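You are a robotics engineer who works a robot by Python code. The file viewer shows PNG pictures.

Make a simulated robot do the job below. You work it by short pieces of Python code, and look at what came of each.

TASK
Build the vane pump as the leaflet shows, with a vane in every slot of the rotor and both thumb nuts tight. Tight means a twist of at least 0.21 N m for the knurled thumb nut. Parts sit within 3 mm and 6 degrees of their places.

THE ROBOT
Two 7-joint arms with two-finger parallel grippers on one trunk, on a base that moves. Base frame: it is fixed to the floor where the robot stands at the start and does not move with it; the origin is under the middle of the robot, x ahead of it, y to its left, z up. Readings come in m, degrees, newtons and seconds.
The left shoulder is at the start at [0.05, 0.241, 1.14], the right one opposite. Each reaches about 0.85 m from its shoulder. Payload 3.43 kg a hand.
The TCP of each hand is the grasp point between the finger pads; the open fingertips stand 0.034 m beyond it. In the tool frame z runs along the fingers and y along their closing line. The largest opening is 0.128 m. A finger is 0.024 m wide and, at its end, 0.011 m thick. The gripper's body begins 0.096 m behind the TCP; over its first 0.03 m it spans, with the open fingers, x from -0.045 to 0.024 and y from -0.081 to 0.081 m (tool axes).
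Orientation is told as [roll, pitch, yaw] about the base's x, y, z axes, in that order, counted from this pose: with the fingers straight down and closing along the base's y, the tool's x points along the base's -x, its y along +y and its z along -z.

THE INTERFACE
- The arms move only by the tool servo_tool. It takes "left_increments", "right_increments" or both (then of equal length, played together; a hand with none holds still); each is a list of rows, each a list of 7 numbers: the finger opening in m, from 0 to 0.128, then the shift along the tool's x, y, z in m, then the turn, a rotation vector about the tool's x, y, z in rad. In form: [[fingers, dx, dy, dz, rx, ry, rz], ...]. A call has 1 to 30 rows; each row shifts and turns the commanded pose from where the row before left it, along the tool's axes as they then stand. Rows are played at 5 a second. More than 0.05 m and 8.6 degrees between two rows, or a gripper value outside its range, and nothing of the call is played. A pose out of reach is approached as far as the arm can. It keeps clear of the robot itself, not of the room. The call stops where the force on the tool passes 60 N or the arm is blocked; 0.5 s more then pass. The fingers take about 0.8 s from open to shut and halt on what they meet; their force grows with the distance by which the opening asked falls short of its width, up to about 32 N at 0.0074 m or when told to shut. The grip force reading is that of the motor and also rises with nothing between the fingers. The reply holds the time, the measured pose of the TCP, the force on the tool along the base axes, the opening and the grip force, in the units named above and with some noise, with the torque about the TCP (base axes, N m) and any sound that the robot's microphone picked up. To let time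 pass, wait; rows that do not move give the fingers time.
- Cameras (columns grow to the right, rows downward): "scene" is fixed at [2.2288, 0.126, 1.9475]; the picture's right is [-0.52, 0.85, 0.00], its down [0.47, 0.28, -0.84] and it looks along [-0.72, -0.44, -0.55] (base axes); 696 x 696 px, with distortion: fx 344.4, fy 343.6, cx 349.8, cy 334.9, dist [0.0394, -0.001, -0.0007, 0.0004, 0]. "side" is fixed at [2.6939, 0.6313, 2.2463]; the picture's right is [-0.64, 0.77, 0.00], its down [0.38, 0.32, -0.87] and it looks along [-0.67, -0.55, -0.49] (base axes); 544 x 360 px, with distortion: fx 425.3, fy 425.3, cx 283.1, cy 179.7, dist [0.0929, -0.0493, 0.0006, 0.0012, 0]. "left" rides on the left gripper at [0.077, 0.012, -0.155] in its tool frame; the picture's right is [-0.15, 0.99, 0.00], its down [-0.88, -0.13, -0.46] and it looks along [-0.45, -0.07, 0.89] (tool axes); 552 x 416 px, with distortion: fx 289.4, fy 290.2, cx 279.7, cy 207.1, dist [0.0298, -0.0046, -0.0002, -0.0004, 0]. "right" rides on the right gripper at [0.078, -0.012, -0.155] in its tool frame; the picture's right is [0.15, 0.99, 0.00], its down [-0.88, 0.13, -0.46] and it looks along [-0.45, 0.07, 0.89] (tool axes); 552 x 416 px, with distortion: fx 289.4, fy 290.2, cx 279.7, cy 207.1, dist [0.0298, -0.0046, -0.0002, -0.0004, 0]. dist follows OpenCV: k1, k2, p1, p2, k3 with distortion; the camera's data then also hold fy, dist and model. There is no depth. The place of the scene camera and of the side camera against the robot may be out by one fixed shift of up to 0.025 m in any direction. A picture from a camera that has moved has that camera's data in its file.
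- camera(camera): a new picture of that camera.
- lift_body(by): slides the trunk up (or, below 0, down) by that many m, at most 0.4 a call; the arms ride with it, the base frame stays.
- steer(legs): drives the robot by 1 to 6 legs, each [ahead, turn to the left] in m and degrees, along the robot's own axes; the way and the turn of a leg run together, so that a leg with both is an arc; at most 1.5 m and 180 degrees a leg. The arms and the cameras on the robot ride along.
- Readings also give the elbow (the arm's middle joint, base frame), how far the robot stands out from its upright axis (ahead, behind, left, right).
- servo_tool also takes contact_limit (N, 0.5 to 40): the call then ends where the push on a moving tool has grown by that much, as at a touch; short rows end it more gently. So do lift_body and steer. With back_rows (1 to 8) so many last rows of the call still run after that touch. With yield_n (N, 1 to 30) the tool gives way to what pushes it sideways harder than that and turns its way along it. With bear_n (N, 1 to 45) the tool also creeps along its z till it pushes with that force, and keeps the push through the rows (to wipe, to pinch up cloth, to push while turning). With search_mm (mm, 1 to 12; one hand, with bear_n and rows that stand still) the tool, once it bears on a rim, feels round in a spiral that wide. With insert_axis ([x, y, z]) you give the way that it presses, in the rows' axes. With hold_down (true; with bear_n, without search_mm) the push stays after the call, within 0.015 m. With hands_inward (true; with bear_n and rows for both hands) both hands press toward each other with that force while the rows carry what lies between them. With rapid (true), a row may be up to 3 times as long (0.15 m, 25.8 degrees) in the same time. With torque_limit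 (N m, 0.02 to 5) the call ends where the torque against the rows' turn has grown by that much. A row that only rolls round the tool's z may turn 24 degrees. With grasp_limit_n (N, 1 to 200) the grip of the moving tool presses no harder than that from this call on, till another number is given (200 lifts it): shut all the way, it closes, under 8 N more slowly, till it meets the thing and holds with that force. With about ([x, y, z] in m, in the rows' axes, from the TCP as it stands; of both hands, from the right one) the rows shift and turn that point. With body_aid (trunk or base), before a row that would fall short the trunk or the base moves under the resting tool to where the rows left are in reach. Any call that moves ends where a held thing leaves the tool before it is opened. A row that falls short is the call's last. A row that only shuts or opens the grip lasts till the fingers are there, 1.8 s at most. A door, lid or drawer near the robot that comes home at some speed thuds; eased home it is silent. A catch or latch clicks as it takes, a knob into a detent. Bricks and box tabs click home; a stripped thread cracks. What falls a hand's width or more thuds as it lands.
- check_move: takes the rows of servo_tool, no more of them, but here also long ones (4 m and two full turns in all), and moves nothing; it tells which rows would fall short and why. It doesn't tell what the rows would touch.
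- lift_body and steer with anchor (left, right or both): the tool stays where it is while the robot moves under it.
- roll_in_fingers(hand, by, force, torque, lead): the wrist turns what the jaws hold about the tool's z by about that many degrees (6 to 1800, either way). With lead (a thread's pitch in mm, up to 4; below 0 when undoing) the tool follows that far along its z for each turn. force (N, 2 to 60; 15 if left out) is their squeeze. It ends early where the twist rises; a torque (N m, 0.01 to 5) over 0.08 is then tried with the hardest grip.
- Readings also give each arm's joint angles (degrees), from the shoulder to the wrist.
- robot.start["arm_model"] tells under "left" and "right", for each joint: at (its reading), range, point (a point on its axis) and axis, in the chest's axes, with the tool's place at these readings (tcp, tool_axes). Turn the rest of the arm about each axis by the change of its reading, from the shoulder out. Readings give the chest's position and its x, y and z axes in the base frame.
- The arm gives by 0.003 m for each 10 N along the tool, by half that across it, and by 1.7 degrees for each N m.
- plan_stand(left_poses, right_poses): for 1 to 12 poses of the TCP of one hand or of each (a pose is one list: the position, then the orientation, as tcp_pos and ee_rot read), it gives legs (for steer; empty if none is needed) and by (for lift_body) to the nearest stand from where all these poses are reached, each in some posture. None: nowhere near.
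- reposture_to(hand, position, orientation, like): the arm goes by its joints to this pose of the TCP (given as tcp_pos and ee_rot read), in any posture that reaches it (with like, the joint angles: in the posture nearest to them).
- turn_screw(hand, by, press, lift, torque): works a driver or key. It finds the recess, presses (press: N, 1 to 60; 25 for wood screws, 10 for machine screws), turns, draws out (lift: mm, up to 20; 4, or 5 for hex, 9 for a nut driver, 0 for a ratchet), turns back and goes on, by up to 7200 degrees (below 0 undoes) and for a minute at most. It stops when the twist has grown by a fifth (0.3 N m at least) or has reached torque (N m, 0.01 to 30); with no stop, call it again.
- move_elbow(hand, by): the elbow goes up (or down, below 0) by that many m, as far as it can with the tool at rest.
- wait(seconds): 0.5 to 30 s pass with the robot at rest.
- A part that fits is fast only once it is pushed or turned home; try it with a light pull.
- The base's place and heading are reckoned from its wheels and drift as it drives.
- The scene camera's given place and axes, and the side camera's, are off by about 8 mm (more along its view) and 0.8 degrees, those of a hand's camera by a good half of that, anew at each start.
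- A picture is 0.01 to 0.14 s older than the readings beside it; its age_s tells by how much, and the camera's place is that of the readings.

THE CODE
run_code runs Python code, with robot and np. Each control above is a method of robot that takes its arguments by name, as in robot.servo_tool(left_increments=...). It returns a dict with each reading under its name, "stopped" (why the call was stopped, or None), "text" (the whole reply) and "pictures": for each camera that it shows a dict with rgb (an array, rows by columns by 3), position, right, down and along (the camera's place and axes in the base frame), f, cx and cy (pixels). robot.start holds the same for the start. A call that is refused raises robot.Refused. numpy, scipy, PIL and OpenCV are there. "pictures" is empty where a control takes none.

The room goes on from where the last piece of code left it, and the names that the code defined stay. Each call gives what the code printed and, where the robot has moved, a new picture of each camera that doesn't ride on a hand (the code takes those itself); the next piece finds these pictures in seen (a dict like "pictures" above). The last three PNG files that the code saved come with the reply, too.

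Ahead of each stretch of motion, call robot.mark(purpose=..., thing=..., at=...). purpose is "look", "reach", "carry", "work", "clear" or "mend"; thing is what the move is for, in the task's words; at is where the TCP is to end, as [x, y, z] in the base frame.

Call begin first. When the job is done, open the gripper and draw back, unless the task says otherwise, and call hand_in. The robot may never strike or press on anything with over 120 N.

Request:
begin()

```text
The code runs in /workdir/runs/start0.
t: 0.0
left_tcp_pos: [0.5251, 0.1805, 1.0916]
left_ee_rot: [0.0, 0.0, 0.1]
left_ft_force: [0.3, -0.1, 1.2]
left_torque: [-0.01, 0.0, 0.02]
left_finger_gap: 0.1282
left_grip_force: 0.1
left_joint angles: [108.6, 29.0, -85.2, 73.2, -77.9, 107.8, -133.2]
left_elbow: [0.3167, 0.3737, 1.2327]
right_tcp_pos: [0.3439, -0.1464, 1.1522]
right_ee_rot: [0.1, 0.1, 0.1]
right_ft_force: [-0.1, -0.3, -0.4]
right_torque: [-0.01, 0.0, 0.02]
right_finger_gap: 0.1282
right_grip_force: 0.1
right_joint angles: [113.7, 36.2, -69.4, 107.0, -58.7, 115.2, -98.4]
right_elbow: [0.2879, -0.4092, 1.2497]
trunk travel left (down, up): [-0.311, 0.09]
robot x, y, heading: [0.0017, -0.0024, 0.1]
stands out: [0.573, 0.28, 0.439, 0.476]
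chest position: [0.0006, -0.0005, 1.1404]
chest axes: [[1.0, 0.0, 0.0], [0.0, 1.0, 0.0], [0.0, 0.0, 1.0]]
at 0 s; pictures: scene, side
```

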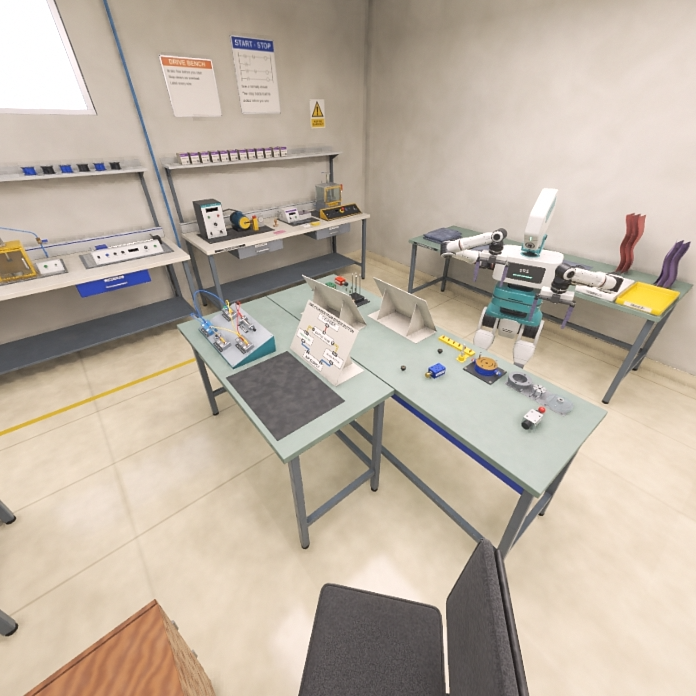

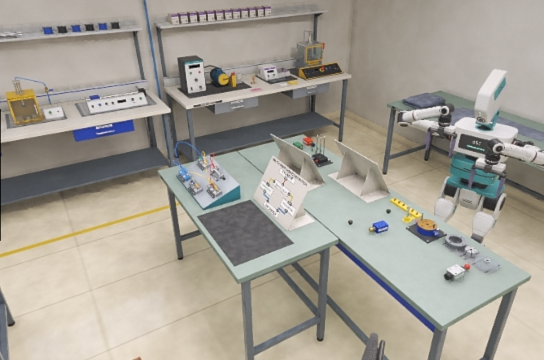

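```python
from PIL import Image
import cv2, json
print(robot.start.keys())
def save(rgb,name,crop=None,scale=1):
    im=Image.fromarray(np.asarray(rgb).astype(np.uint8))
    if crop: im=im.crop(crop)
    if scale!=1: im=im.resize((int(im.width*scale),int(im.height*scale)),Image.LANCZOS)
    im.save(name)
L=robot.camera(camera="left"); R=robot.camera(camera="right")
print(L.keys())
L0=L['pictures']['left'];R0=R['pictures']['right']
print({k:v for k,v in L0.items() if k!='rgb'})
S0=robot.start['pictures']['scene'];D0=robot.start['pictures']['side']
save(L0['rgb'],'l.png',scale=2);save(R0['rgb'],'r.png',scale=2)
save(S0['rgb'],'s.png',crop=(360,260,620,460),scale=5)
print(robot.start['arm_model'])
```

```text
dict_keys(['stopped', 'text', 't', 'left_tcp_pos', 'left_ee_rot', 'left_ft_force', 'left_torque', 'left_finger_gap', 'left_grip_force', 'left_joint angles', 'left_elbow', 'right_tcp_pos', 'right_ee_rot', 'right_ft_force', 'right_torque', 'right_finger_gap', 'right_grip_force', 'right_joint angles', 'right_elbow', 'trunk travel left (down, up)', 'robot x, y, heading', 'stands out', 'chest position', 'chest axes', 'pictures', 'arm_model'])
dict_keys(['stopped', 'text', 'taken', 'pictures'])
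{'position': array([0.448 , 0.1919, 1.2457]), 'right': array([ 0.1458,  0.9893, -0.0019]), 'down': array([ 0.8806, -0.1288,  0.456 ]), 'along': array([ 0.4509, -0.0682, -0.89  ]), 'f': 289.4, 'cx': 279.7, 'cy': 207.1, 'fy': 290.2, 'dist': array([ 0.0298, -0.0046, -0.0002, -0.0004,  0.    ]), 'model': 'radial', 'age_s': 0.03}
{'left': {'at': [108.62, 28.97, -85.16, 73.16, -77.87, 107.76, -133.18], 'range': [[-66.0, 170.0], [-23.0, 147.0], [-147.0, 147.0], [2.0, 144.0], [-164.0, 164.0], [-115.0, 115.0], [-172.0, 172.0]], 'point': [[0.05, 0.1768, 0.0], [0.05, 0.2412, 0.0], [0.1271, 0.2862, 0.026], [0.3156, 0.3739, 0.0913], [0.3916, 0.3216, 0.1246], [0.5246, 0.18, 0.1868], [0.5246, 0.18, 0.1318]], 'axis': [[0.0, -1.0, 0.0], [-0.3193, 0.0, 0.9476], [-0.8291, -0.4844, -0.2794], [0.3569, -0.0738, -0.9312], [-0.6522, 0.694, -0.3049], [0.7289, 0.6846, -0.0006], [0.0004, 0.0004, 1.0]], 'slides': [False, False, False, False, False, False, False], 'tcp': [0.5245, 0.1799, -0.0492], 'tool_axes': [[-1.0, -0.0004, 0.0004], [-0.0004, 1.0, -0.0004], [-0.0004, -0.0004, -1.0]]}, 'right': {'at': [113.73, 36.17, -69.41, 106.98, -58.69, 115.16, -98.36], 'range': [[-66.0, 170.0], [-23.0, 147.0], [-147.0, 147.0], [2.0, 144.0], [-164.0, 164.0], [-115.0, 115.0], [-172.0, 172.0]], 'point': [[0.05, -0.1767, 0.0], [0.05, -0.2411, 0.0], [0.1187, -0.296, 0.0302], [0.2864, -0.409, 0.1116], [0.3154, -0.3299, 0.1618], [0.3424, -0.1473, 0.2487], [0.3424, -0.1473, 0.1937]], 'axis': [[0.0, -1.0, 0.0], [0.4024, 0.0, -0.9155], [0.7391, -0.5901, 0.3249], [-0.5667, -0.2839, 0.7735], [0.1326, 0.8951, 0.4257], [-0.9893, 0.1462, 0.0007], [-0.0006, 0.0007, -1.0]], 'slides': [False, False, False, False, False, False, False], 'tcp': [0.3423, -0.1472, 0.0127], 'tool_axes': [[-1.0, 0.0007, 0.0006], [0.0007, 1.0, 0.0007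], [-0.0006, 0.0007, -1.0]]}}
at 0 s; pictures: l.png, r.png, s.png
```

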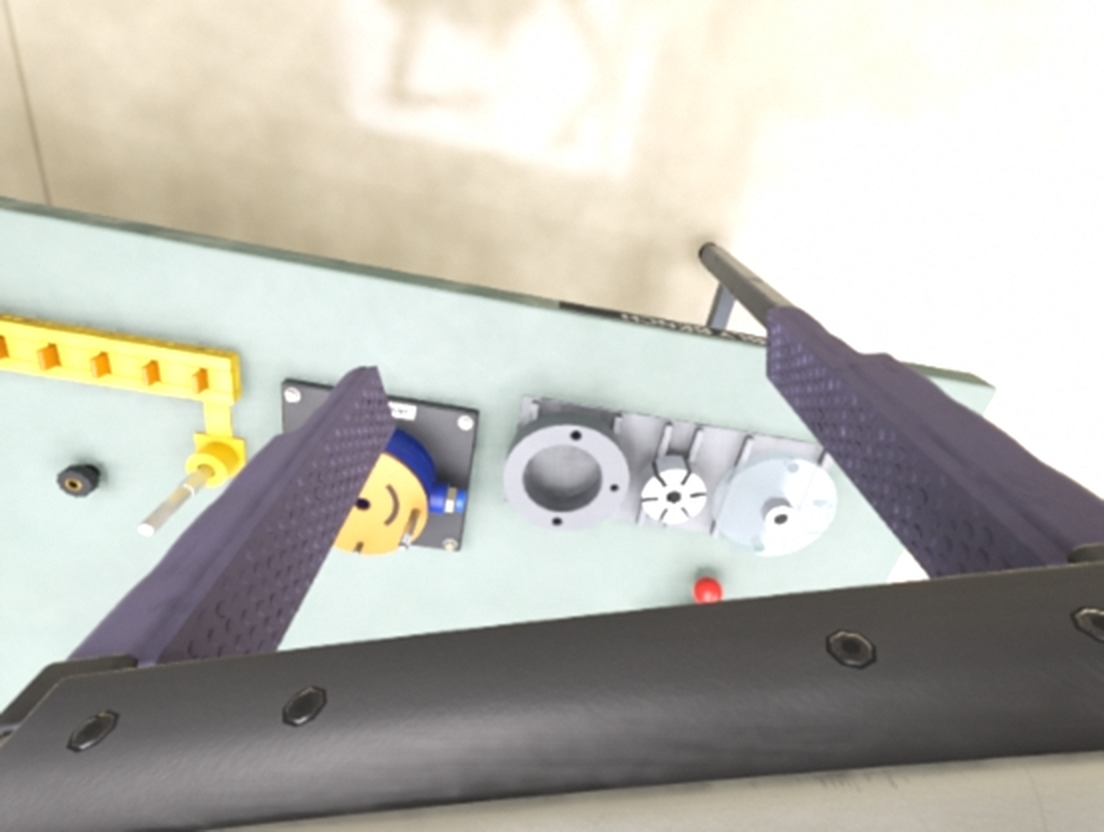

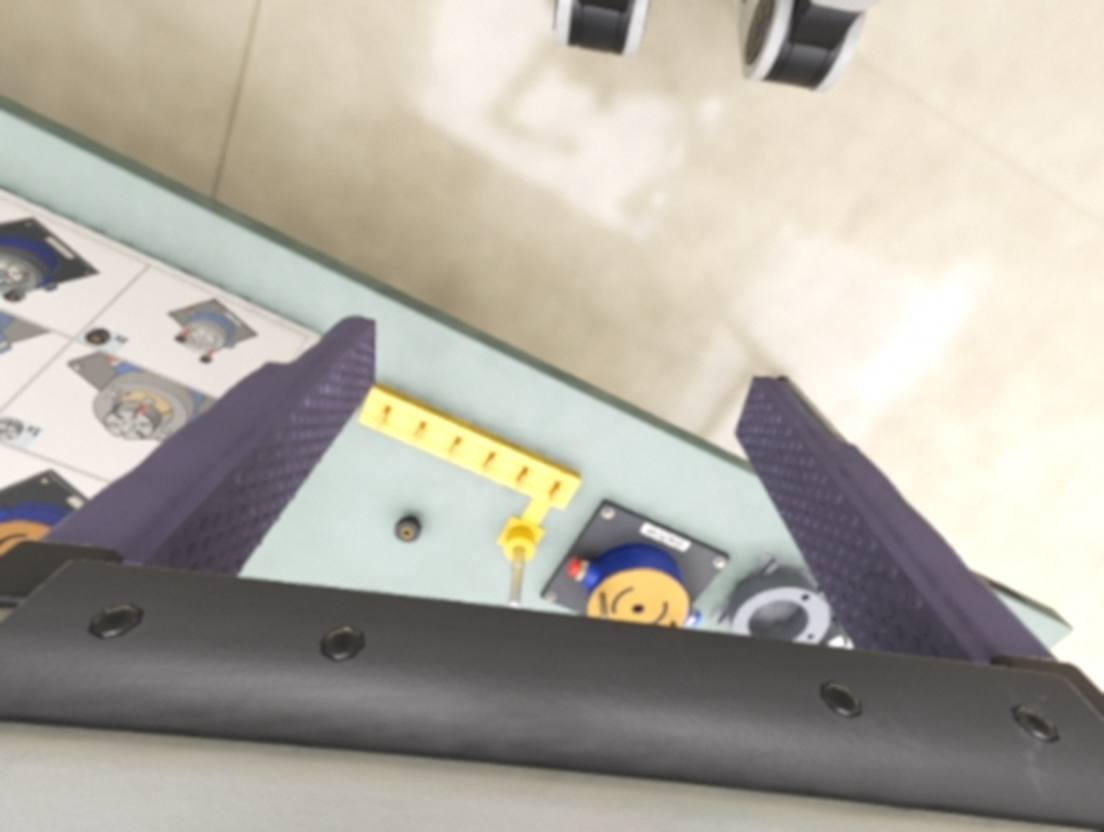

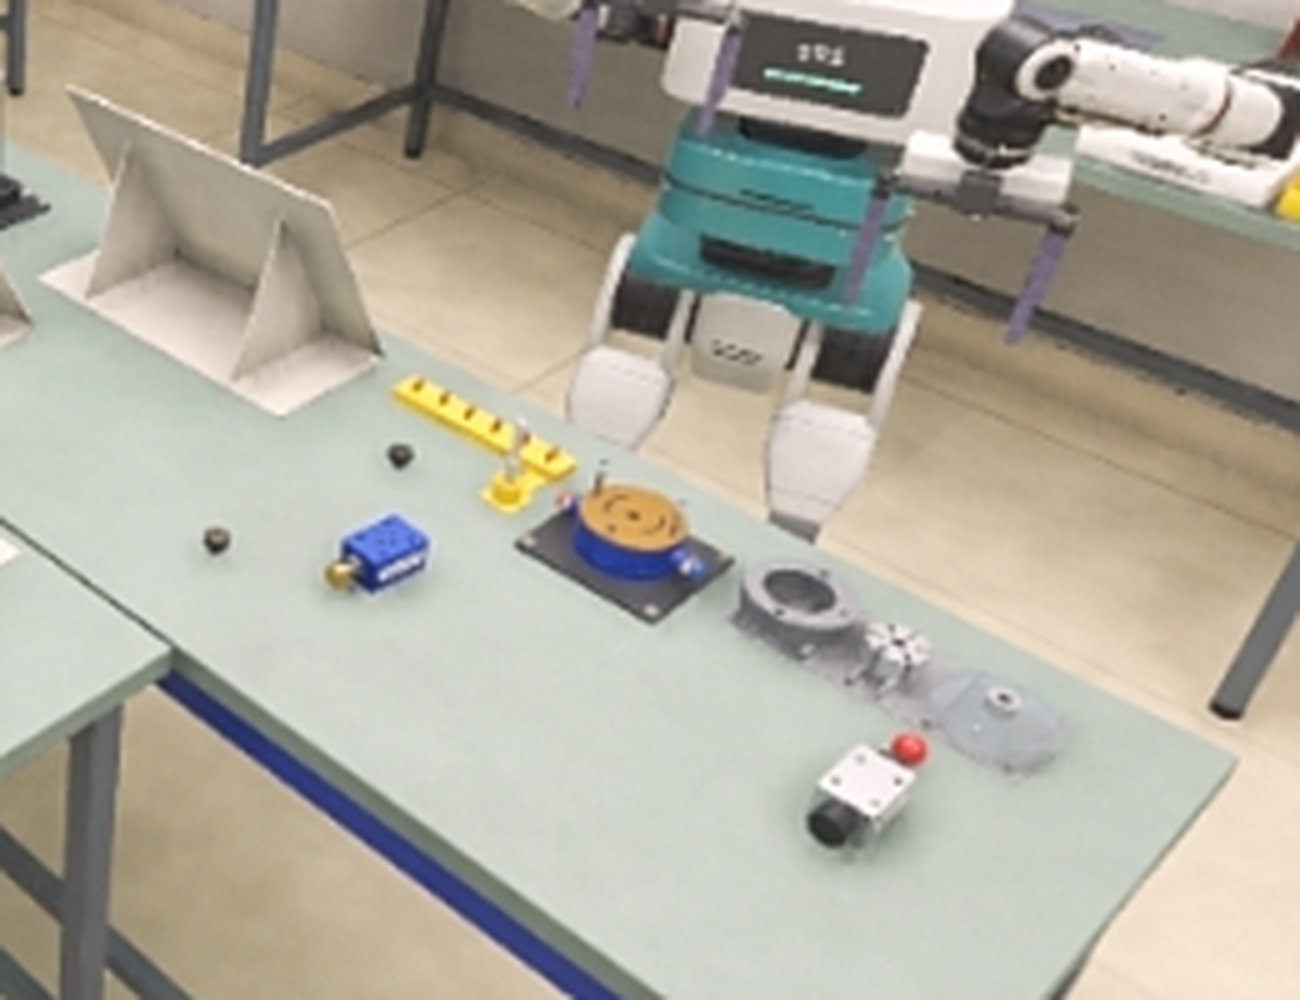

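```python
from scipy.spatial.transform import Rotation as Rot
def Kof(c): return np.array([[c['f'],0,c['cx']],[0,c.get('fy',c['f']),c['cy']],[0,0,1.]])
def Rof(c):
    M=np.array([c['right'],c['down'],c['along']]).T
    u,s,vt=np.linalg.svd(M); return u@vt
def ray(c,uv):
    p=cv2.undistortPoints(np.array([[uv]],float),Kof(c),np.array(c['dist'],float))[0,0]
    d=Rof(c)@np.array([p[0],p[1],1]); return np.array(c['position'],float),d/np.linalg.norm(d)
def onz(c,uv,z):
    o,d=ray(c,uv); return o+d*(z-o[2])/d[2]
def proj(c,P):
    P=np.atleast_2d(np.array(P,float)); Q=(P-c['position'])@Rof(c)
    return cv2.projectPoints(Q,np.zeros(3),np.zeros(3),Kof(c),np.array(c['dist'],float))[0][:,0]
def tri(obs):
    A=np.zeros((3,3));b=np.zeros(3)
    for c,uv in obs:
        o,d=ray(c,uv);M=np.eye(3)-np.outer(d,d);A+=M;b+=M@o
    P=np.linalg.solve(A,b)
    return P,[np.round(proj(c,P)[0]-uv,1) for c,uv in obs]
np.set_printoptions(precision=4,suppress=True,linewidth=160)
h=lambda u,v,s=2:((u+.5)/s-.5,(v+.5)/s-.5)
sc=lambda u,v:(360+(u+.5)/5-.5,260+(v+.5)/5-.5)
print('nut',tri([(L0,h(73,484)),(R0,h(407,532))]),tri([(L0,h(73,484)),(R0,h(407,532)),(S0,sc(400,451))]))
print('centre',tri([(L0,h(361,503)),(R0,h(638,608))]),tri([(L0,h(361,503)),(R0,h(638,608)),(S0,sc(633,515))]))
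print('screw',tri([(L0,h(292,395)),(R0,h(608,513))]))
print('screw',tri([(L0,h(466,423)),(R0,h(720,564))]))
print('vane',tri([(L0,h(199,382)),(R0,h(556,490))]))
print('shaft',tri([(L0,h(146,528)),(R0,h(515,604))]))
print('ringhole',tri([(L0,h(576,435)),(R0,h(805,598))]))
for n,p in dict(a=(380,358),b=(280,413),c=(42,277),nut2=(217,540),corner=(1237,762)).items(): print(n,onz(S0,sc(*p),0.76))
save(D0['rgb'],'d.png',crop=(310,120,540,300),scale=5)
save(R0['rgb'][::-1,::-1],'r.png',crop=(352,116,552,336),scale=5)
```

```text
nut (array([ 0.6663, -0.2608,  0.8255]), [array([ 0., -0.]), array([-0.,  0.])]) (array([ 0.6564, -0.2541,  0.84  ]), [array([-6. , -0.6]), array([1.8, 1.1]), array([-0. ,  0.9])])
centre (array([ 0.703 , -0.011 ,  0.8569]), [array([-0.2,  0.9]), array([ 0.2, -0.7])]) (array([ 0.6898, -0.0089,  0.8735]), [array([-4.7,  0.2]), array([3.6, 0.8]), array([-0.4,  0.8])])
screw (array([ 0.6178, -0.0557,  0.8154]), [array([-0.2,  0.8]), array([ 0.3, -0.6])])
screw (array([0.6652, 0.0783, 0.8154]), [array([-0.4,  1.6]), array([ 0.5, -1.2])])
vane (array([ 0.5907, -0.1151,  0.8273]), [array([ 0., -0.]), array([-0.,  0.])])
shaft (array([ 0.667 , -0.1419,  0.9074]), [array([-0.1,  0.2]), array([ 0.1, -0.2])])
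ringhole (array([0.6776, 0.1697, 0.8386]), [array([-0.5,  1.9]), array([ 0.6, -1.3])])
a [ 0.3487 -0.3749  0.76  ]
b [ 0.5325 -0.4359  0.76  ]
c [ 0.3895 -0.8457  0.76  ]
nut2 [ 0.8017 -0.3997  0.76  ]
corner [0.6136 0.5331 0.76  ]
at 0 s; pictures: d.png, r.png
```

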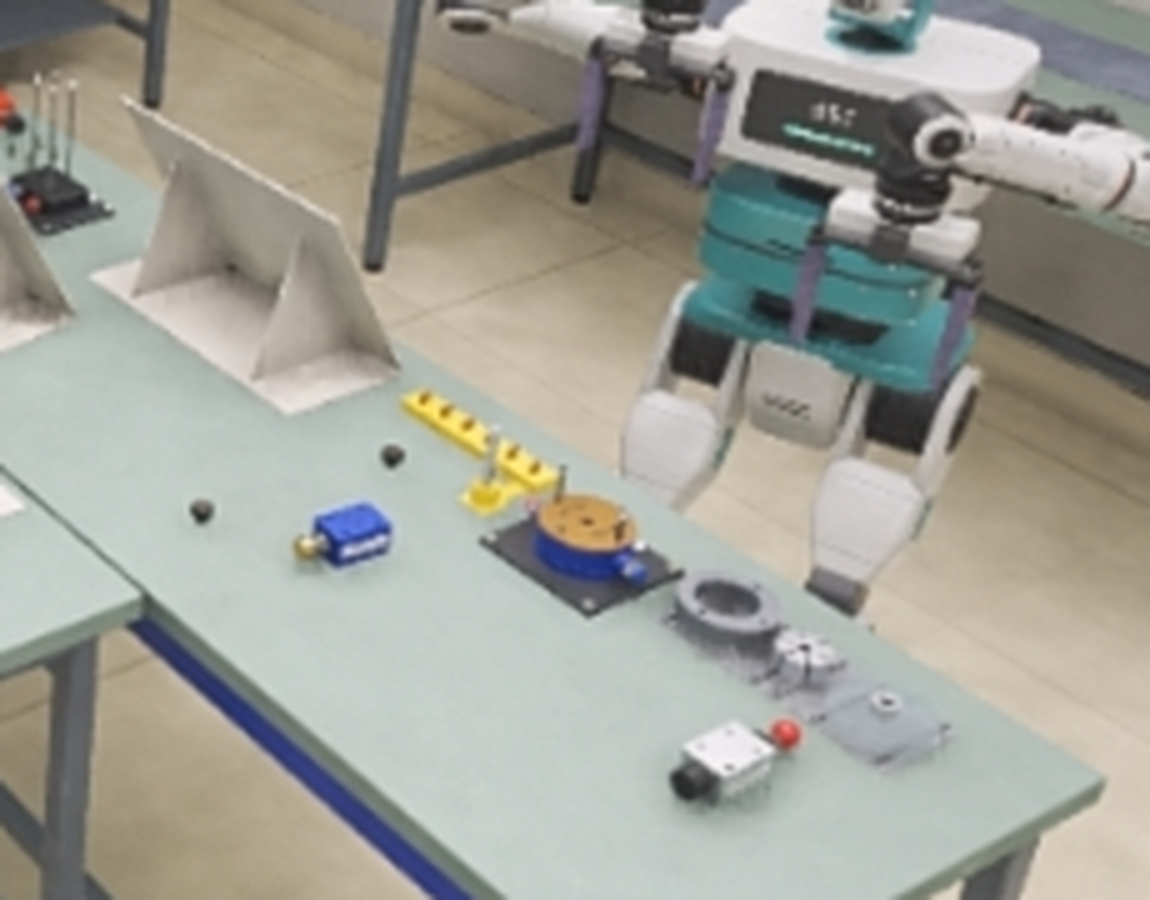

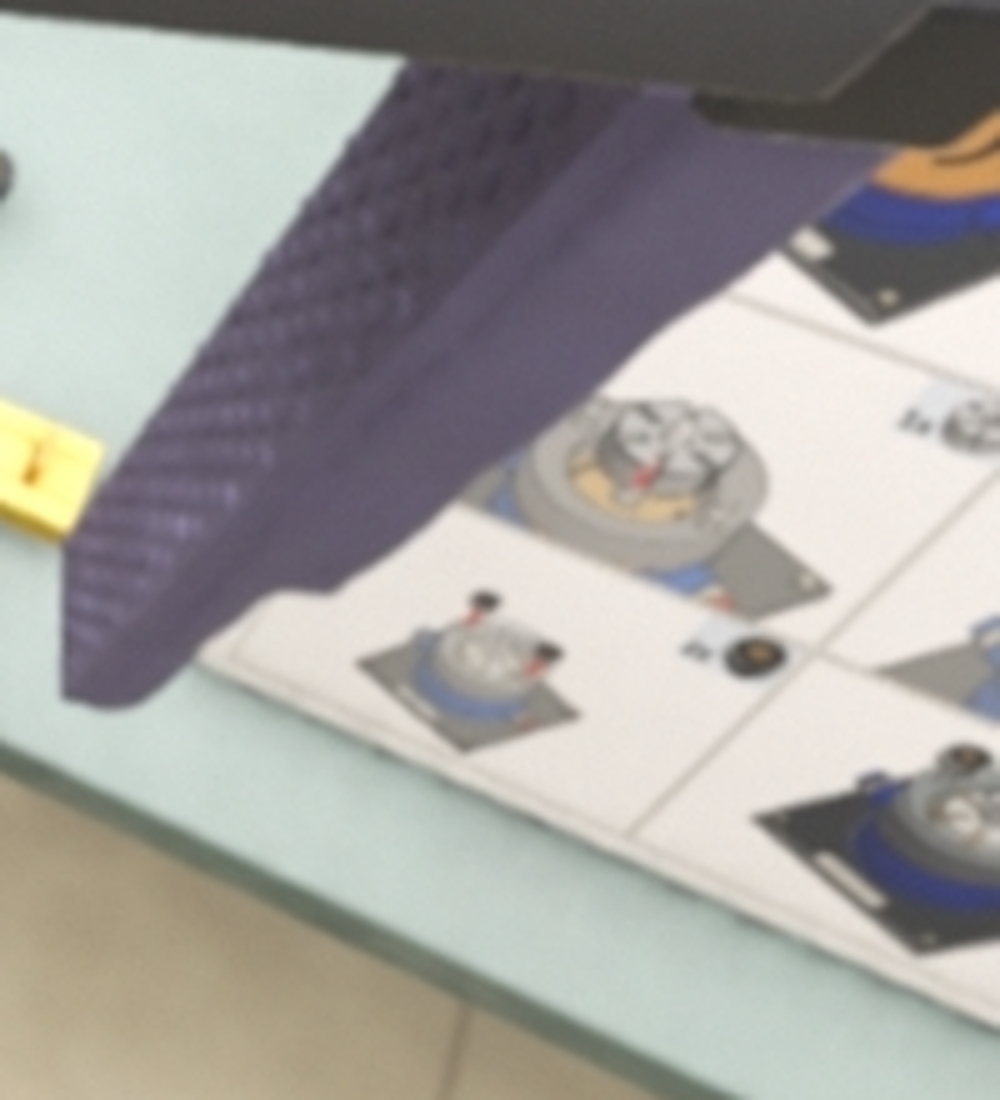

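```python
ZT=0.81
for p in [(0,208),(560,310),(990,387)]: print('edgeL',onz(L0,h(*p),ZT))
for p in [(0,108),(380,310),(740,470)]: print('edgeR',onz(R0,h(*p),ZT))
for p in [(0,190),(315,335)]: print('leafbottom',onz(R0,h(*p),ZT))
for p in [(600,52),(810,88)]: print('wheel',onz(R0,h(*p),0.1),onz(R0,h(*p),0.4))
dc=lambda u,v:(310+(u+.5)/5-.5,120+(v+.5)/5-.5)
for n,a,b in [('topL',(335,208),(337,222)),('topR',(68,88),(122,97)),('botL',(381,358),(399,370)),('backL',(281,414),(289,413)),('nut2',(217,538),(202,509)),('nut1',(400,453),(392,454)),('centre',(633,515),(587,521)),('corner',(1237,762),(1104,781)),('cover',(1003,696),(885,699)),('rotor',(897,644),(806,650))]:
    print(n,tri([(S0,sc(*a)),(D0,dc(*b))]), onz(S0,sc(*a),0.825))
for n,p,z in [('ring',(566,475),.84),('rotor',(673,497),.84),('cover',(781,519),.85)]: print(n,onz(L0,h(*p),z))
for p in [(385,413),(420,430),(455,445),(490,460),(523,475),(556,490)]: print('vane',onz(R0,h(*p),.828))
def ortho(c,x0,x1,y0,y1,z,res=0.001,interp=cv2.INTER_CUBIC):
    xs=np.arange(x1,x0,-res);ys=np.arange(y1,y0,-res)
    X,Y=np.meshgrid(xs,ys,indexing='ij')
    uv=proj(c,np.c_[X.ravel(),Y.ravel(),np.full(X.size,z)]).reshape(X.shape+(2,)).astype(np.float32)
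    return cv2.remap(np.asarray(c['rgb']),uv[...,0],uv[...,1],interp)
save(ortho(L0,0.4,1.0,-0.5,0.55,0.83),'o.png')
save(S0['rgb'],'s.png',crop=(420,170,640,400),scale=4)
```

```text
edgeL [ 0.4514 -0.206   0.81  ]
edgeL [0.579  0.1718 0.81  ]
edgeL [0.6945 0.5083 0.81  ]
edgeR [ 0.3237 -0.5716  0.81  ]
edgeR [ 0.4364 -0.2944  0.81  ]
edgeR [0.5509 0.0676 0.81  ]
leafbottom [ 0.3837 -0.5884  0.81  ]
leafbottom [ 0.4683 -0.3516  0.81  ]
wheel [ 0.1563 -0.1035  0.1   ] [ 0.1828 -0.1175  0.4   ]
wheel [0.1564 0.2808 0.1   ] [0.1829 0.1714 0.4   ]
topL (array([ 0.576 , -0.389 ,  1.0659]), [array([-0.1,  1.2]), array([ 0.2, -1.1])]) [ 0.1066 -0.5356  0.825 ]
topR (array([ 0.425 , -0.7984,  1.06  ]), [array([0.1, 0.9]), array([-0. , -0.8])]) [-0.0676 -1.0517  0.825 ]
botL (array([ 0.3989, -0.3609,  0.7846]), [array([-0.3,  1. ]), array([ 0.3, -0.9])]) [ 0.451  -0.3464  0.825 ]
backL (array([ 0.57  , -0.4236,  0.7766]), [array([-0.4,  1.1]), array([ 0.4, -1. ])]) [ 0.6267 -0.4033  0.825 ]
nut2 (array([ 0.8306, -0.3913,  0.7801]), [array([-0.5,  0.8]), array([ 0.5, -0.7])]) [ 0.8767 -0.3723  0.825 ]
nut1 (array([ 0.5872, -0.2724,  0.7868]), [array([-0.4,  1.1]), array([ 0.4, -1. ])]) [ 0.6304 -0.2609  0.825 ]
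centre (array([ 0.6357, -0.013 ,  0.8329]), [array([-0.4,  1.3]), array([ 0.5, -1.1])]) [ 0.612  -0.0146  0.825 ]
corner (array([0.6574, 0.523 , 0.7824]), [array([-0.6,  1.6]), array([ 0.7, -1.5])]) [0.7021 0.5108 0.825 ]
cover (array([0.7259, 0.3337, 0.8239]), [array([-0.6,  1.4]), array([ 0.6, -1.3])]) [0.7155 0.3348 0.825 ]
rotor (array([0.6834, 0.2452, 0.8131]), [array([-0.5,  1.3]), array([ 0.5, -1.2])]) [0.6885 0.2448 0.825 ]
ring [0.7099 0.1577 0.84  ]
rotor [0.7447 0.2443 0.84  ]
cover [0.7726 0.3313 0.85  ]
vane [ 0.5283 -0.2844  0.828 ]
vane [ 0.5416 -0.2518  0.828 ]
vane [ 0.5531 -0.2181  0.828 ]
vane [ 0.565  -0.1835  0.828 ]
vane [ 0.5774 -0.1498  0.828 ]
vane [ 0.5902 -0.1151  0.828 ]
at 0 s; pictures: o.png, s.png
```

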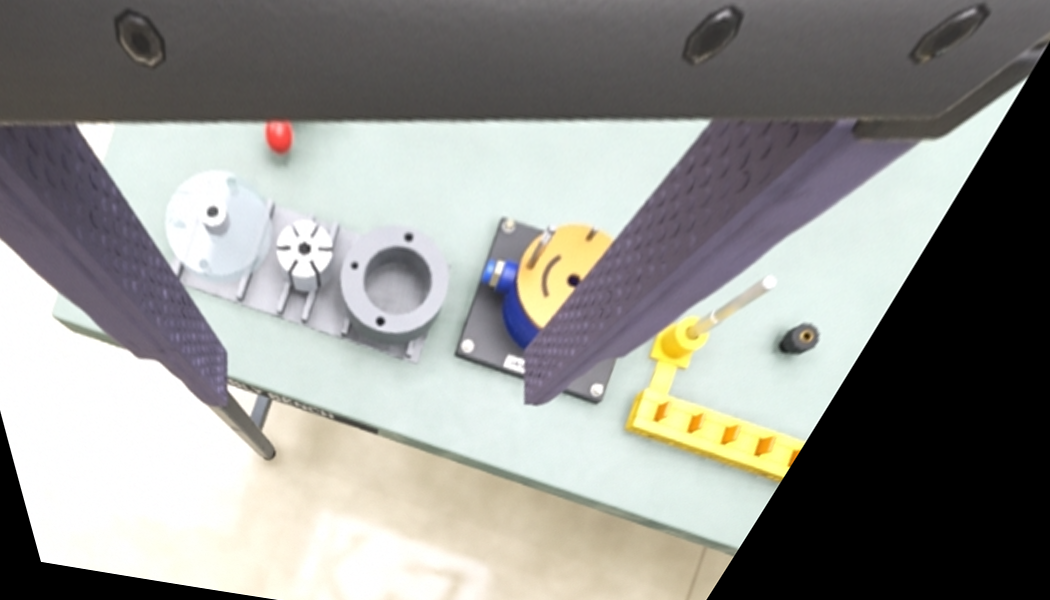

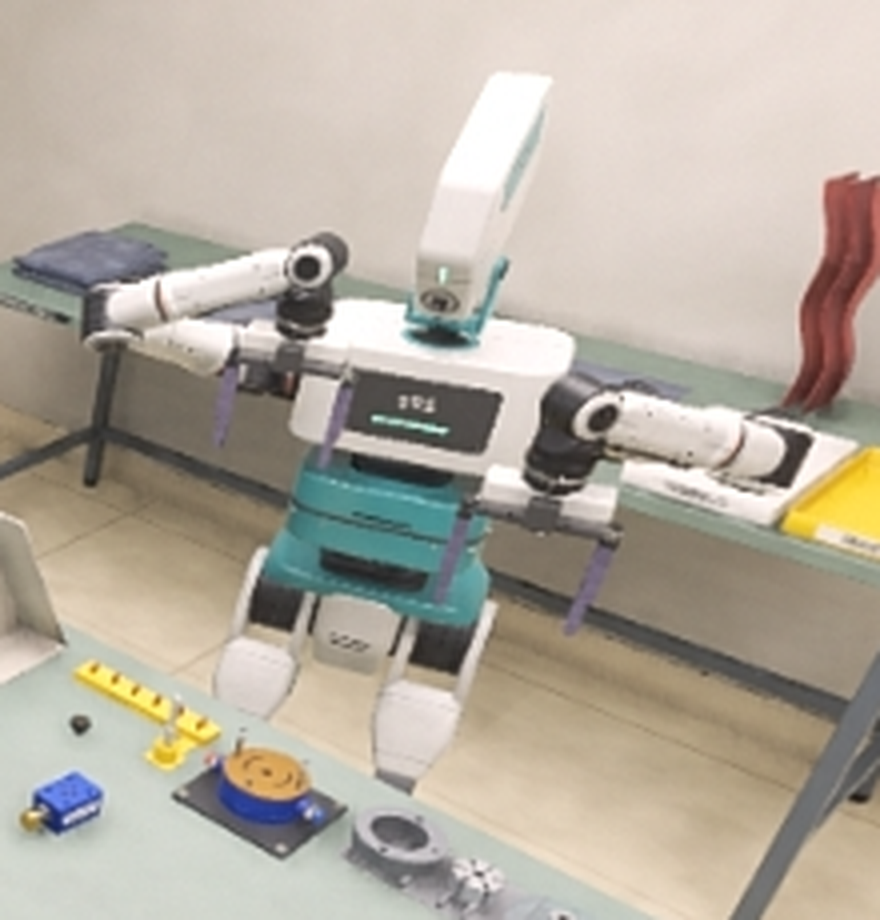

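```python
from scipy.optimize import least_squares
AM=robot.start['arm_model']
def fk(hand,q):
    m=AM[hand];T=np.eye(4);pts=[]
    for i in range(7):
        p=np.array(m['point'][i]);a=np.array(m['axis'][i]);a/=np.linalg.norm(a)
        pts.append((T@np.r_[p,1])[:3])
        Rm=Rot.from_rotvec(a*np.radians(q[i]-m['at'][i])).as_matrix()
        A=np.eye(4);A[:3,:3]=Rm;A[:3,3]=p-Rm@p;T=T@A
    return (T@np.r_[m['tcp'],1])[:3],T[:3,:3]@np.array(m['tool_axes']).T,np.array(pts)
print(robot.plan_stand(left_poses=[[0.70,-0.01,0.9,0,0,0],[0.773,0.331,0.87,0,0,0],[0.71,0.158,0.86,0,0,0]],right_poses=[[0.70,-0.01,0.9,0,0,0],[0.528,-0.284,0.86,0,0,-19],[0.59,-0.115,0.86,0,0,-19],[0.908,-0.372,0.85,0,0,-19]]))
print(robot.plan_stand(left_poses=[[0.70,-0.01,0.9,0,0,0],[0.773,0.331,0.87,0,0,0],[0.71,0.158,0.86,0,0,0]],right_poses=[[0.70,-0.01,0.9,0,0,0],[0.528,-0.284,0.86,0,0,-19],[0.59,-0.115,0.86,0,0,-19]]))
def drive(legs):
    x=y=t=0
    for s,a in legs:
        for i in range(100):
            t+=np.radians(a)/200;x+=s/100*np.cos(t);y+=s/100*np.sin(t);t+=np.radians(a)/200
    return np.array([x,y,np.degrees(t)])
for legs in ([[0.13,48],[0.19,-57]],[[0.14,48],[0.18,-57]],[[0.14,46],[0.18,-54]]):
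    d=drive(legs);print(legs,d,d[0]*.9455-d[1]*.3256,d[0]*.3256+d[1]*.9455)
```

```text
{'stopped': None, 'text': 'legs: None\nby: None', 'legs': None, 'by': None, 'pictures': {}}
{'stopped': None, 'text': 'legs: [[0.225, 0.0]]\nby: 0.0', 'legs': [[0.225, 0.0]], 'by': 0.0, 'pictures': {}}
[[0.13, 48], [0.19, -57]] [ 0.2871  0.1122 -9.    ] 0.2349510087374632 0.19955779255836156
[[0.14, 48], [0.18, -57]] [ 0.287   0.1129 -9.    ] 0.23454518966976512 0.20020846172645063
[[0.14, 46], [0.18, -54]] [ 0.2894  0.1097 -8.    ] 0.2379105941736219 0.19795320929965426
at 0 s; pictures: scene, side
```

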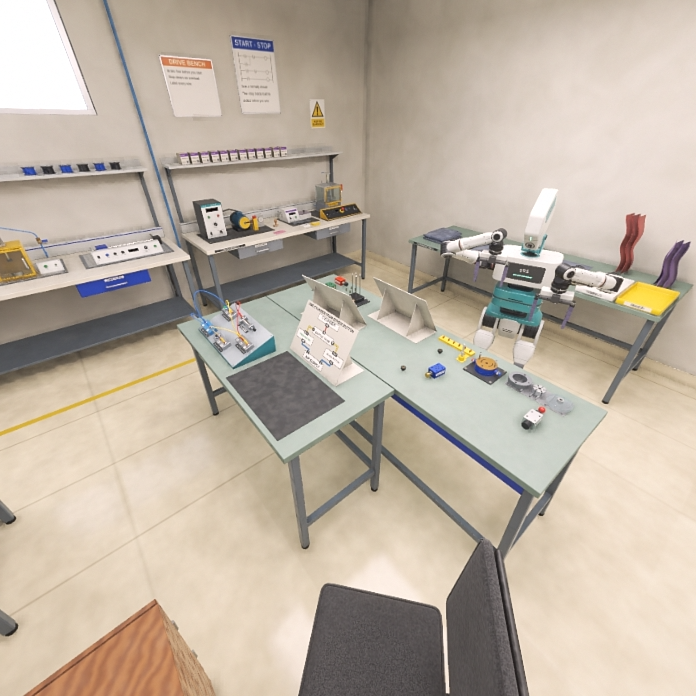

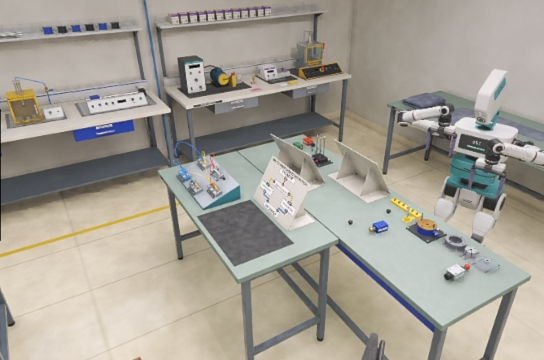

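```python
def snap(hand,n=4):
    cs=[robot.camera(camera=hand)['pictures'][hand] for i in range(n)]
    c=dict(cs[-1]);c['rgb']=np.clip(np.mean([np.asarray(k['rgb'],float) for k in cs],0)+.5,0,255).astype(np.uint8)
    for k in ('position','right','down','along'): c[k]=np.mean([q[k] for q in cs],0)
    c['sd']=np.std([q['position'] for q in cs],0)
    return c
L0=snap('left');R0=snap('right');print(L0['sd'],L0['position'])
robot.mark(purpose="reach",thing="stand in front of the vane pump's parts",at=[0.835,0.215,1.09])
r=robot.steer(legs=[[0.14,46],[0.18,-54]])
print(r['text'])
last=r
L1=snap('left');R1=snap('right')
save(L1['rgb'],'l.png',scale=2);save(R1['rgb'],'r.png',scale=2)
```

```text
[0. 0. 0.] [0.448  0.1919 1.2457]
t: 5.1
left_tcp_pos: [0.8363, 0.2072, 1.0902]
left_ee_rot: [0.0, 0.0, -8.7]
left_ft_force: [-0.6, 1.0, -0.2]
left_torque: [0.02, -0.04, 0.01]
left_finger_gap: 0.1282
left_grip_force: 0.0
left_joint angles: [108.6, 28.9, -85.1, 73.0, -77.9, 107.8, -133.3]
left_elbow: [0.6574, 0.4289, 1.2333]
right_tcp_pos: [0.6069, -0.0901, 1.1513]
right_ee_rot: [0.0, 0.0, -8.8]
right_ft_force: [-0.2, -0.8, -0.3]
right_torque: [-0.04, 0.04, 0.01]
right_finger_gap: 0.1282
right_grip_force: 0.0
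right_joint angles: [113.6, 36.1, -69.3, 107.0, -58.7, 115.2, -98.3]
right_elbow: [0.512, -0.3406, 1.2495]
trunk travel left (down, up): [-0.311, 0.09]
robot x, y, heading: [0.2879, 0.109, -8.8]
stands out: [0.573, 0.28, 0.439, 0.475]
chest position: [0.2895, 0.108, 1.1403]
chest axes: [[0.9885, -0.1513, 0.0002], [0.1513, 0.9885, -0.0003], [-0.0002, 0.0003, 1.0]]
at 5 s; pictures: scene, side, l.png, r.png
```

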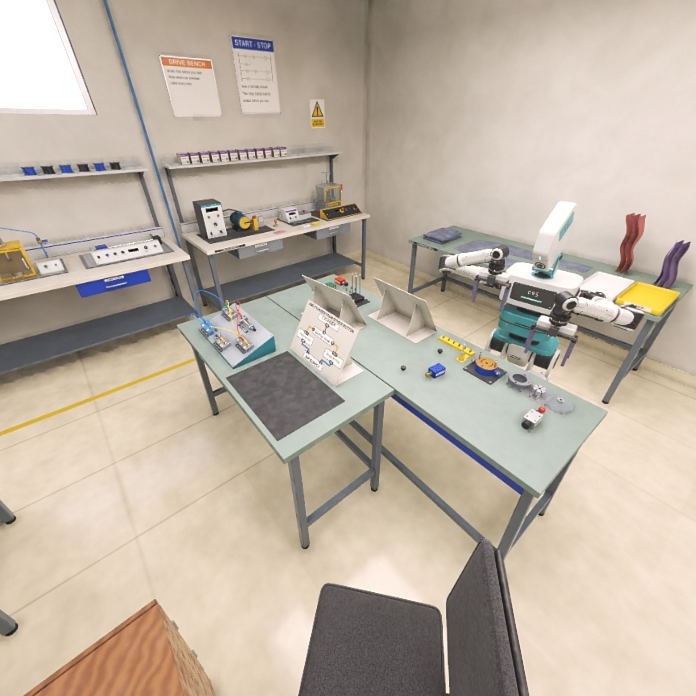

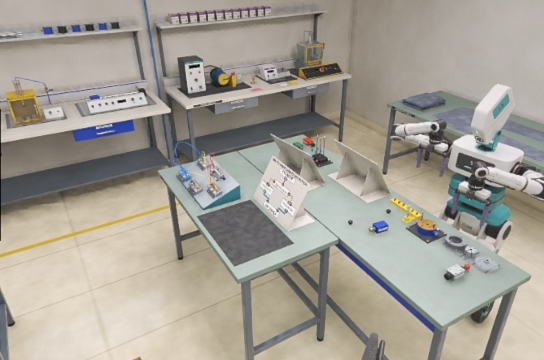

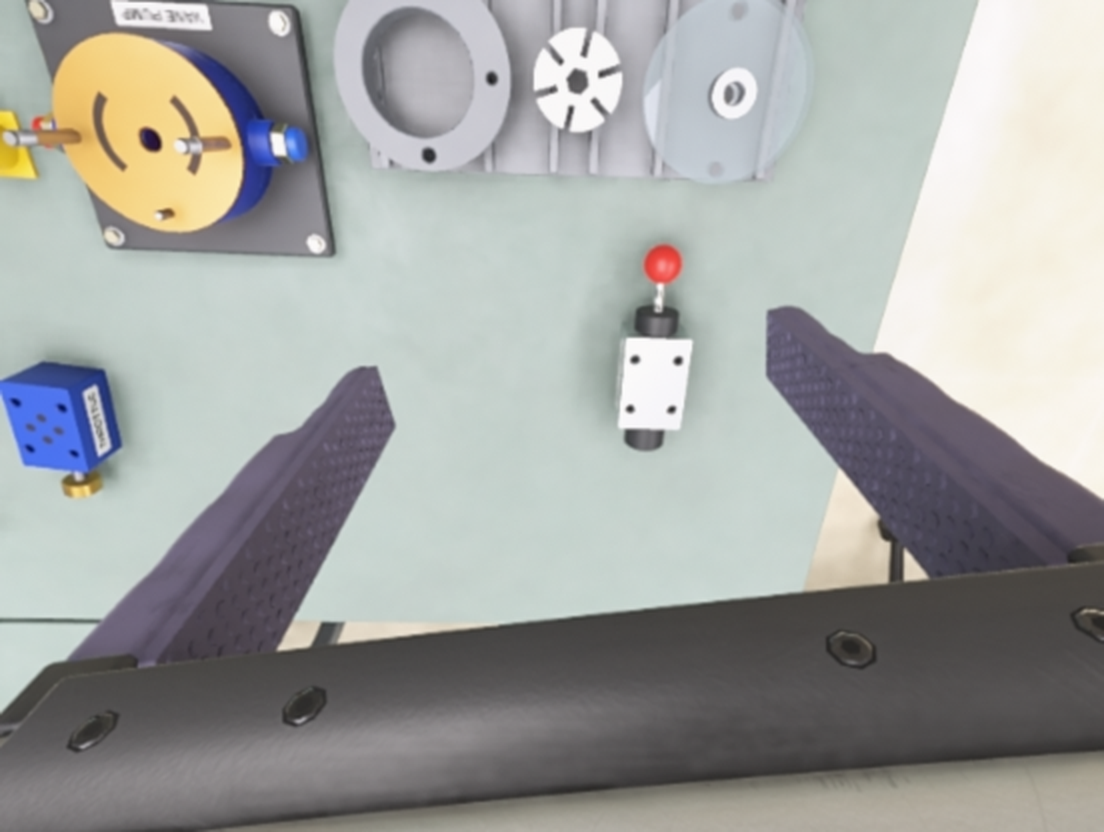

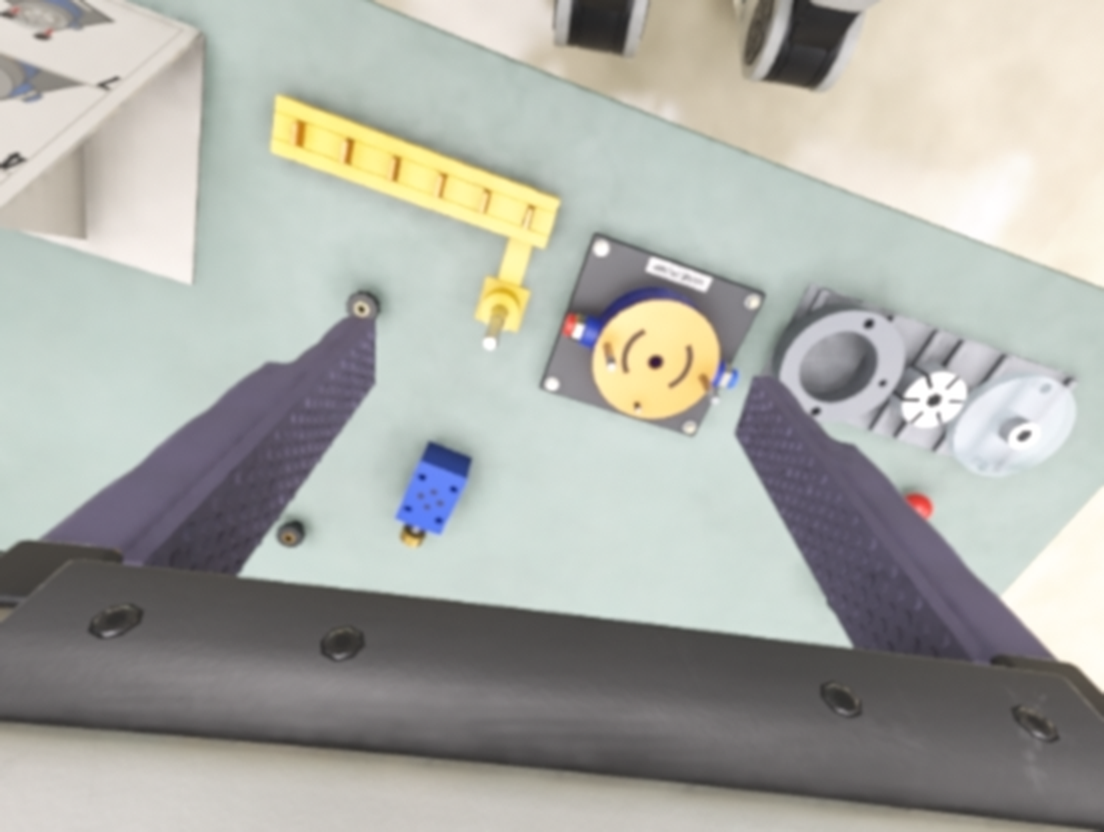

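```python
RD=np.diag([-1.,1,-1])
def Rrpy(rpy): return Rot.from_euler('xyz',rpy,degrees=True).as_matrix()@RD
def rpyR(Rm): return Rot.from_matrix(Rm@RD.T).as_euler('xyz',degrees=True)
def Ry(yaw): return Rrpy([0,0,yaw])
def pose(hand,r=None):
    r=r or last; return np.array(r[hand+'_tcp_pos'],float),Rrpy(r[hand+'_ee_rot'])
for hand,c,rr in (('left',L0,robot.start),('left',L1,last),('right',R0,robot.start),('right',R1,last)):
    p,Rm=pose(hand,rr);print(hand,Rm.T@(c['position']-p),(Rm.T@Rof(c)).T.ravel())
print('board',onz(R1,h(203,35),ZT),onz(R1,h(191,284),ZT))
print('nut2',onz(R1,h(289,537),.825),'nut1',onz(R1,h(361,308),.825))
for n,a,b in [('c',(150,139),(656,362)),('s1',(40,11),(601,247)),('s2',(279,22),(753,301)),('s3',(317,243),(690,427)),('s4',(113,236),(552,384)),('studL',(183,146),(716,399)),('studR',(10,138),(612,364)),('rotor',(577,81),(934,400)),('cover',(733,93),(1023,435)),('rh',(491,78),(883,383)),('rh2',(429,155),(816,411))]:
    print(n,tri([(L1,h(*a)),(R1,h(*b))]))
def mkrows(p0,R0_,poses,gaps):
    rows=[];p,Rm=p0,R0_
    for (p1,R1_),g in zip(poses,gaps):
        rows.append([float(g)]+[float(x) for x in np.r_[Rm.T@(p1-p),Rot.from_matrix(Rm.T@R1_).as_rotvec()]]);p,Rm=p1,R1_
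    return rows
def path(p0,R0_,wps,step=0.035,ang=7.5,blend=0.03,ease=True):
    # wps: list of (p,R); dense polyline with rounded corners, resampled with easing
    P=[np.array(p0,float)]+[np.array(w[0],float) for w in wps];Q=[R0_]+[w[1] for w in wps]
    from scipy.spatial.transform import Slerp
    cost=[max(np.linalg.norm(P[i+1]-P[i])/step,np.degrees(Rot.from_matrix(Q[i].T@Q[i+1]).magnitude())/ang,1e-3) for i in range(len(wps))]
    s=np.r_[0,np.cumsum(cost)];sl=Slerp(s,Rot.from_matrix(np.array(Q)));P=np.array(P)
    lin=lambda t:np.array([np.interp(t,s,P[:,k]) for k in range(3)])
    def at(t):
        for i in range(1,len(P)-1):
            a=cost[i-1]*min(.5,blend/max(np.linalg.norm(P[i]-P[i-1]),1e-6));b=cost[i]*min(.5,blend/max(np.linalg.norm(P[i+1]-P[i]),1e-6))
            if s[i]-a<t<s[i]+b:
                w=.5*(t-s[i]+a)/a if t<s[i] else .5+.5*(t-s[i])/b
                return (1-w)**2*lin(s[i]-a)+2*w*(1-w)*P[i]+w*w*lin(s[i]+b)
        return lin(t)
    n=int(np.ceil(s[-1]))
    if ease and n>=2:
        w=np.r_[.5,np.ones(n-1),.5]
    else: w=np.ones(n)
    ts=np.minimum(np.cumsum(w)/w.sum()*s[-1],s[-1])
    return [(at(t),sl(t).as_matrix()) for t in ts]
U=np.array([.9455,-.3256,0]);V=np.array([.3256,.9455,0]);Z=np.array([0,0,1.])
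bc=0.635*U-0.40*V+0.945*Z
CP={'left':np.array([.077,.012,-.155]),'right':np.array([.078,-.012,-.155])}
CR={k:pose(k)[1].T@Rof(c) for k,c in (('left',L1),('right',R1))}
def vcam(hand,p,Rm):
    c=dict(R1 if hand=='right' else L1);M=Rm@CR[hand];c.update(position=p+Rm@CP[hand],right=M[:,0],down=M[:,1],along=M[:,2]);return c
corners=[.555*U-.18*V+.81*Z,.555*U-.62*V+.81*Z,.71*U-.18*V+1.08*Z,.71*U-.62*V+1.08*Z]
for cam,rpy in [((.37,-.36,1.2),(0,-35,-25)),((.38,-.33,1.2),(0,-32,-30)),((.36,-.36,1.17),(0,-40,-28))]:
    Rm=Rrpy(rpy);p=cam[0]*U+cam[1]*V+cam[2]*Z-Rm@CP['right']
    print(p,Rm[:,2],proj(vcam('right',p,Rm),corners).round(),'clear',(p-bc)@(-.87*U+.49*Z))
    ps=path(*pose('right'),[(p,Rm)]);print(len(ps),robot.check_move(right_increments=mkrows(*pose('right'),ps,[.128]*len(ps)))['text'])
```

```text
left [ 0.0771  0.0115 -0.1541] [-0.1475  0.9891  0.0019 -0.8804 -0.1304 -0.456  -0.4508 -0.069   0.89  ]
left [ 0.0774  0.0117 -0.1564] [-0.1456  0.9893 -0.0003 -0.8815 -0.1299 -0.454  -0.4492 -0.0658  0.891 ]
right [ 0.081  -0.0132 -0.156 ] [ 0.145   0.9894  0.0014 -0.88    0.1296 -0.4569 -0.4523  0.065   0.8895]
right [ 0.0797 -0.0117 -0.156 ] [ 0.1481  0.989  -0.0005 -0.8806  0.1317 -0.4553 -0.4502  0.0679  0.8904]
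board [ 0.4767 -0.3429  0.81  ] [ 0.6538 -0.4053  0.81  ]
nut2 [ 0.9139 -0.3727  0.825 ] nut1 [ 0.6703 -0.2593  0.825 ]
c (array([ 0.7049, -0.0089,  0.8584]), [array([-0.3,  2.2]), array([ 0.9, -1.3])])
s1 (array([ 0.6205, -0.0546,  0.8159]), [array([-0. ,  1.8]), array([ 0.7, -1. ])])
s2 (array([0.666 , 0.0788, 0.8156]), [array([-0.3,  2.9]), array([ 1.3, -1.5])])
s3 (array([0.7901, 0.0366, 0.8136]), [array([-0.4,  1.9]), array([ 0.8, -1.2])])
s4 (array([ 0.7438, -0.0967,  0.8161]), [array([-0.2,  1.3]), array([ 0.5, -0.8])])
studL (array([0.7189, 0.032 , 0.9011]), [array([-0.3,  2.2]), array([ 0.9, -1.2])])
studR (array([ 0.6899, -0.0503,  0.9021]), [array([-0.1,  1.2]), array([ 0.4, -0.7])])
rotor (array([0.7496, 0.2438, 0.8398]), [array([-1.2,  3.4]), array([ 1.9, -1.5])])
cover (array([0.7841, 0.3319, 0.8419]), [array([-1.9,  3.8]), array([ 2.4, -1.5])])
rh (array([0.7328, 0.1947, 0.8401]), [array([-0.9,  3.2]), array([ 1.7, -1.5])])
rh2 (array([0.7605, 0.1422, 0.8389]), [array([-0.6,  2.7]), array([ 1.3, -1.4])])
[ 0.3762 -0.5146  1.1178] [ 0.5198 -0.2424 -0.8192] [[460.  -1.]
 [ 87. -26.]
 [432. 265.]
 [ 73. 234.]] clear 0.18190751962351745
15 right hand would fall short: row 7, 8, 9, 10, 11, 12, 13, 14, 15 (row 7: joint 1, 6 at its end (1 is at the shoulder); short by 0.008 m and 1.0 degrees; another posture of the arm reaches the last pose; with body_aid the robot looks for a place from which the rows are in reach)
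[ 0.3863 -0.4995  1.1099] [ 0.4589 -0.265  -0.848 ] [[448.  -2.]
 [ 87.  10.]
 [440. 274.]
 [ 76. 255.]] clear 0.17401151571948972
15 right hand would fall short: row 8, 9, 10, 11, 12, 13, 14, 15 (row 8: joint 1, 6 at its end (1 is at the shoulder); short by 0.031 m and 3.0 degrees; another posture of the arm reaches the last pose; with body_aid the robot looks for a place from which the rows are in reach)
[ 0.3695 -0.5218  1.1014] [ 0.5675 -0.3018 -0.766 ] [[495. -26.]
 [ 91. -30.]
 [452. 267.]
 [ 96. 237.]] clear 0.17729372910658678
16 right hand would fall short: row 8, 9, 10, 11, 12, 13, 14, 15, 16 (row 8: joint 1, 6 at its end (1 is at the shoulder); short by 0.028 m and 3.0 degrees; another posture of the arm reaches the last pose; with body_aid the robot looks for a place from which the rows are in reach)
at 5 s; pictures: scene, side
```

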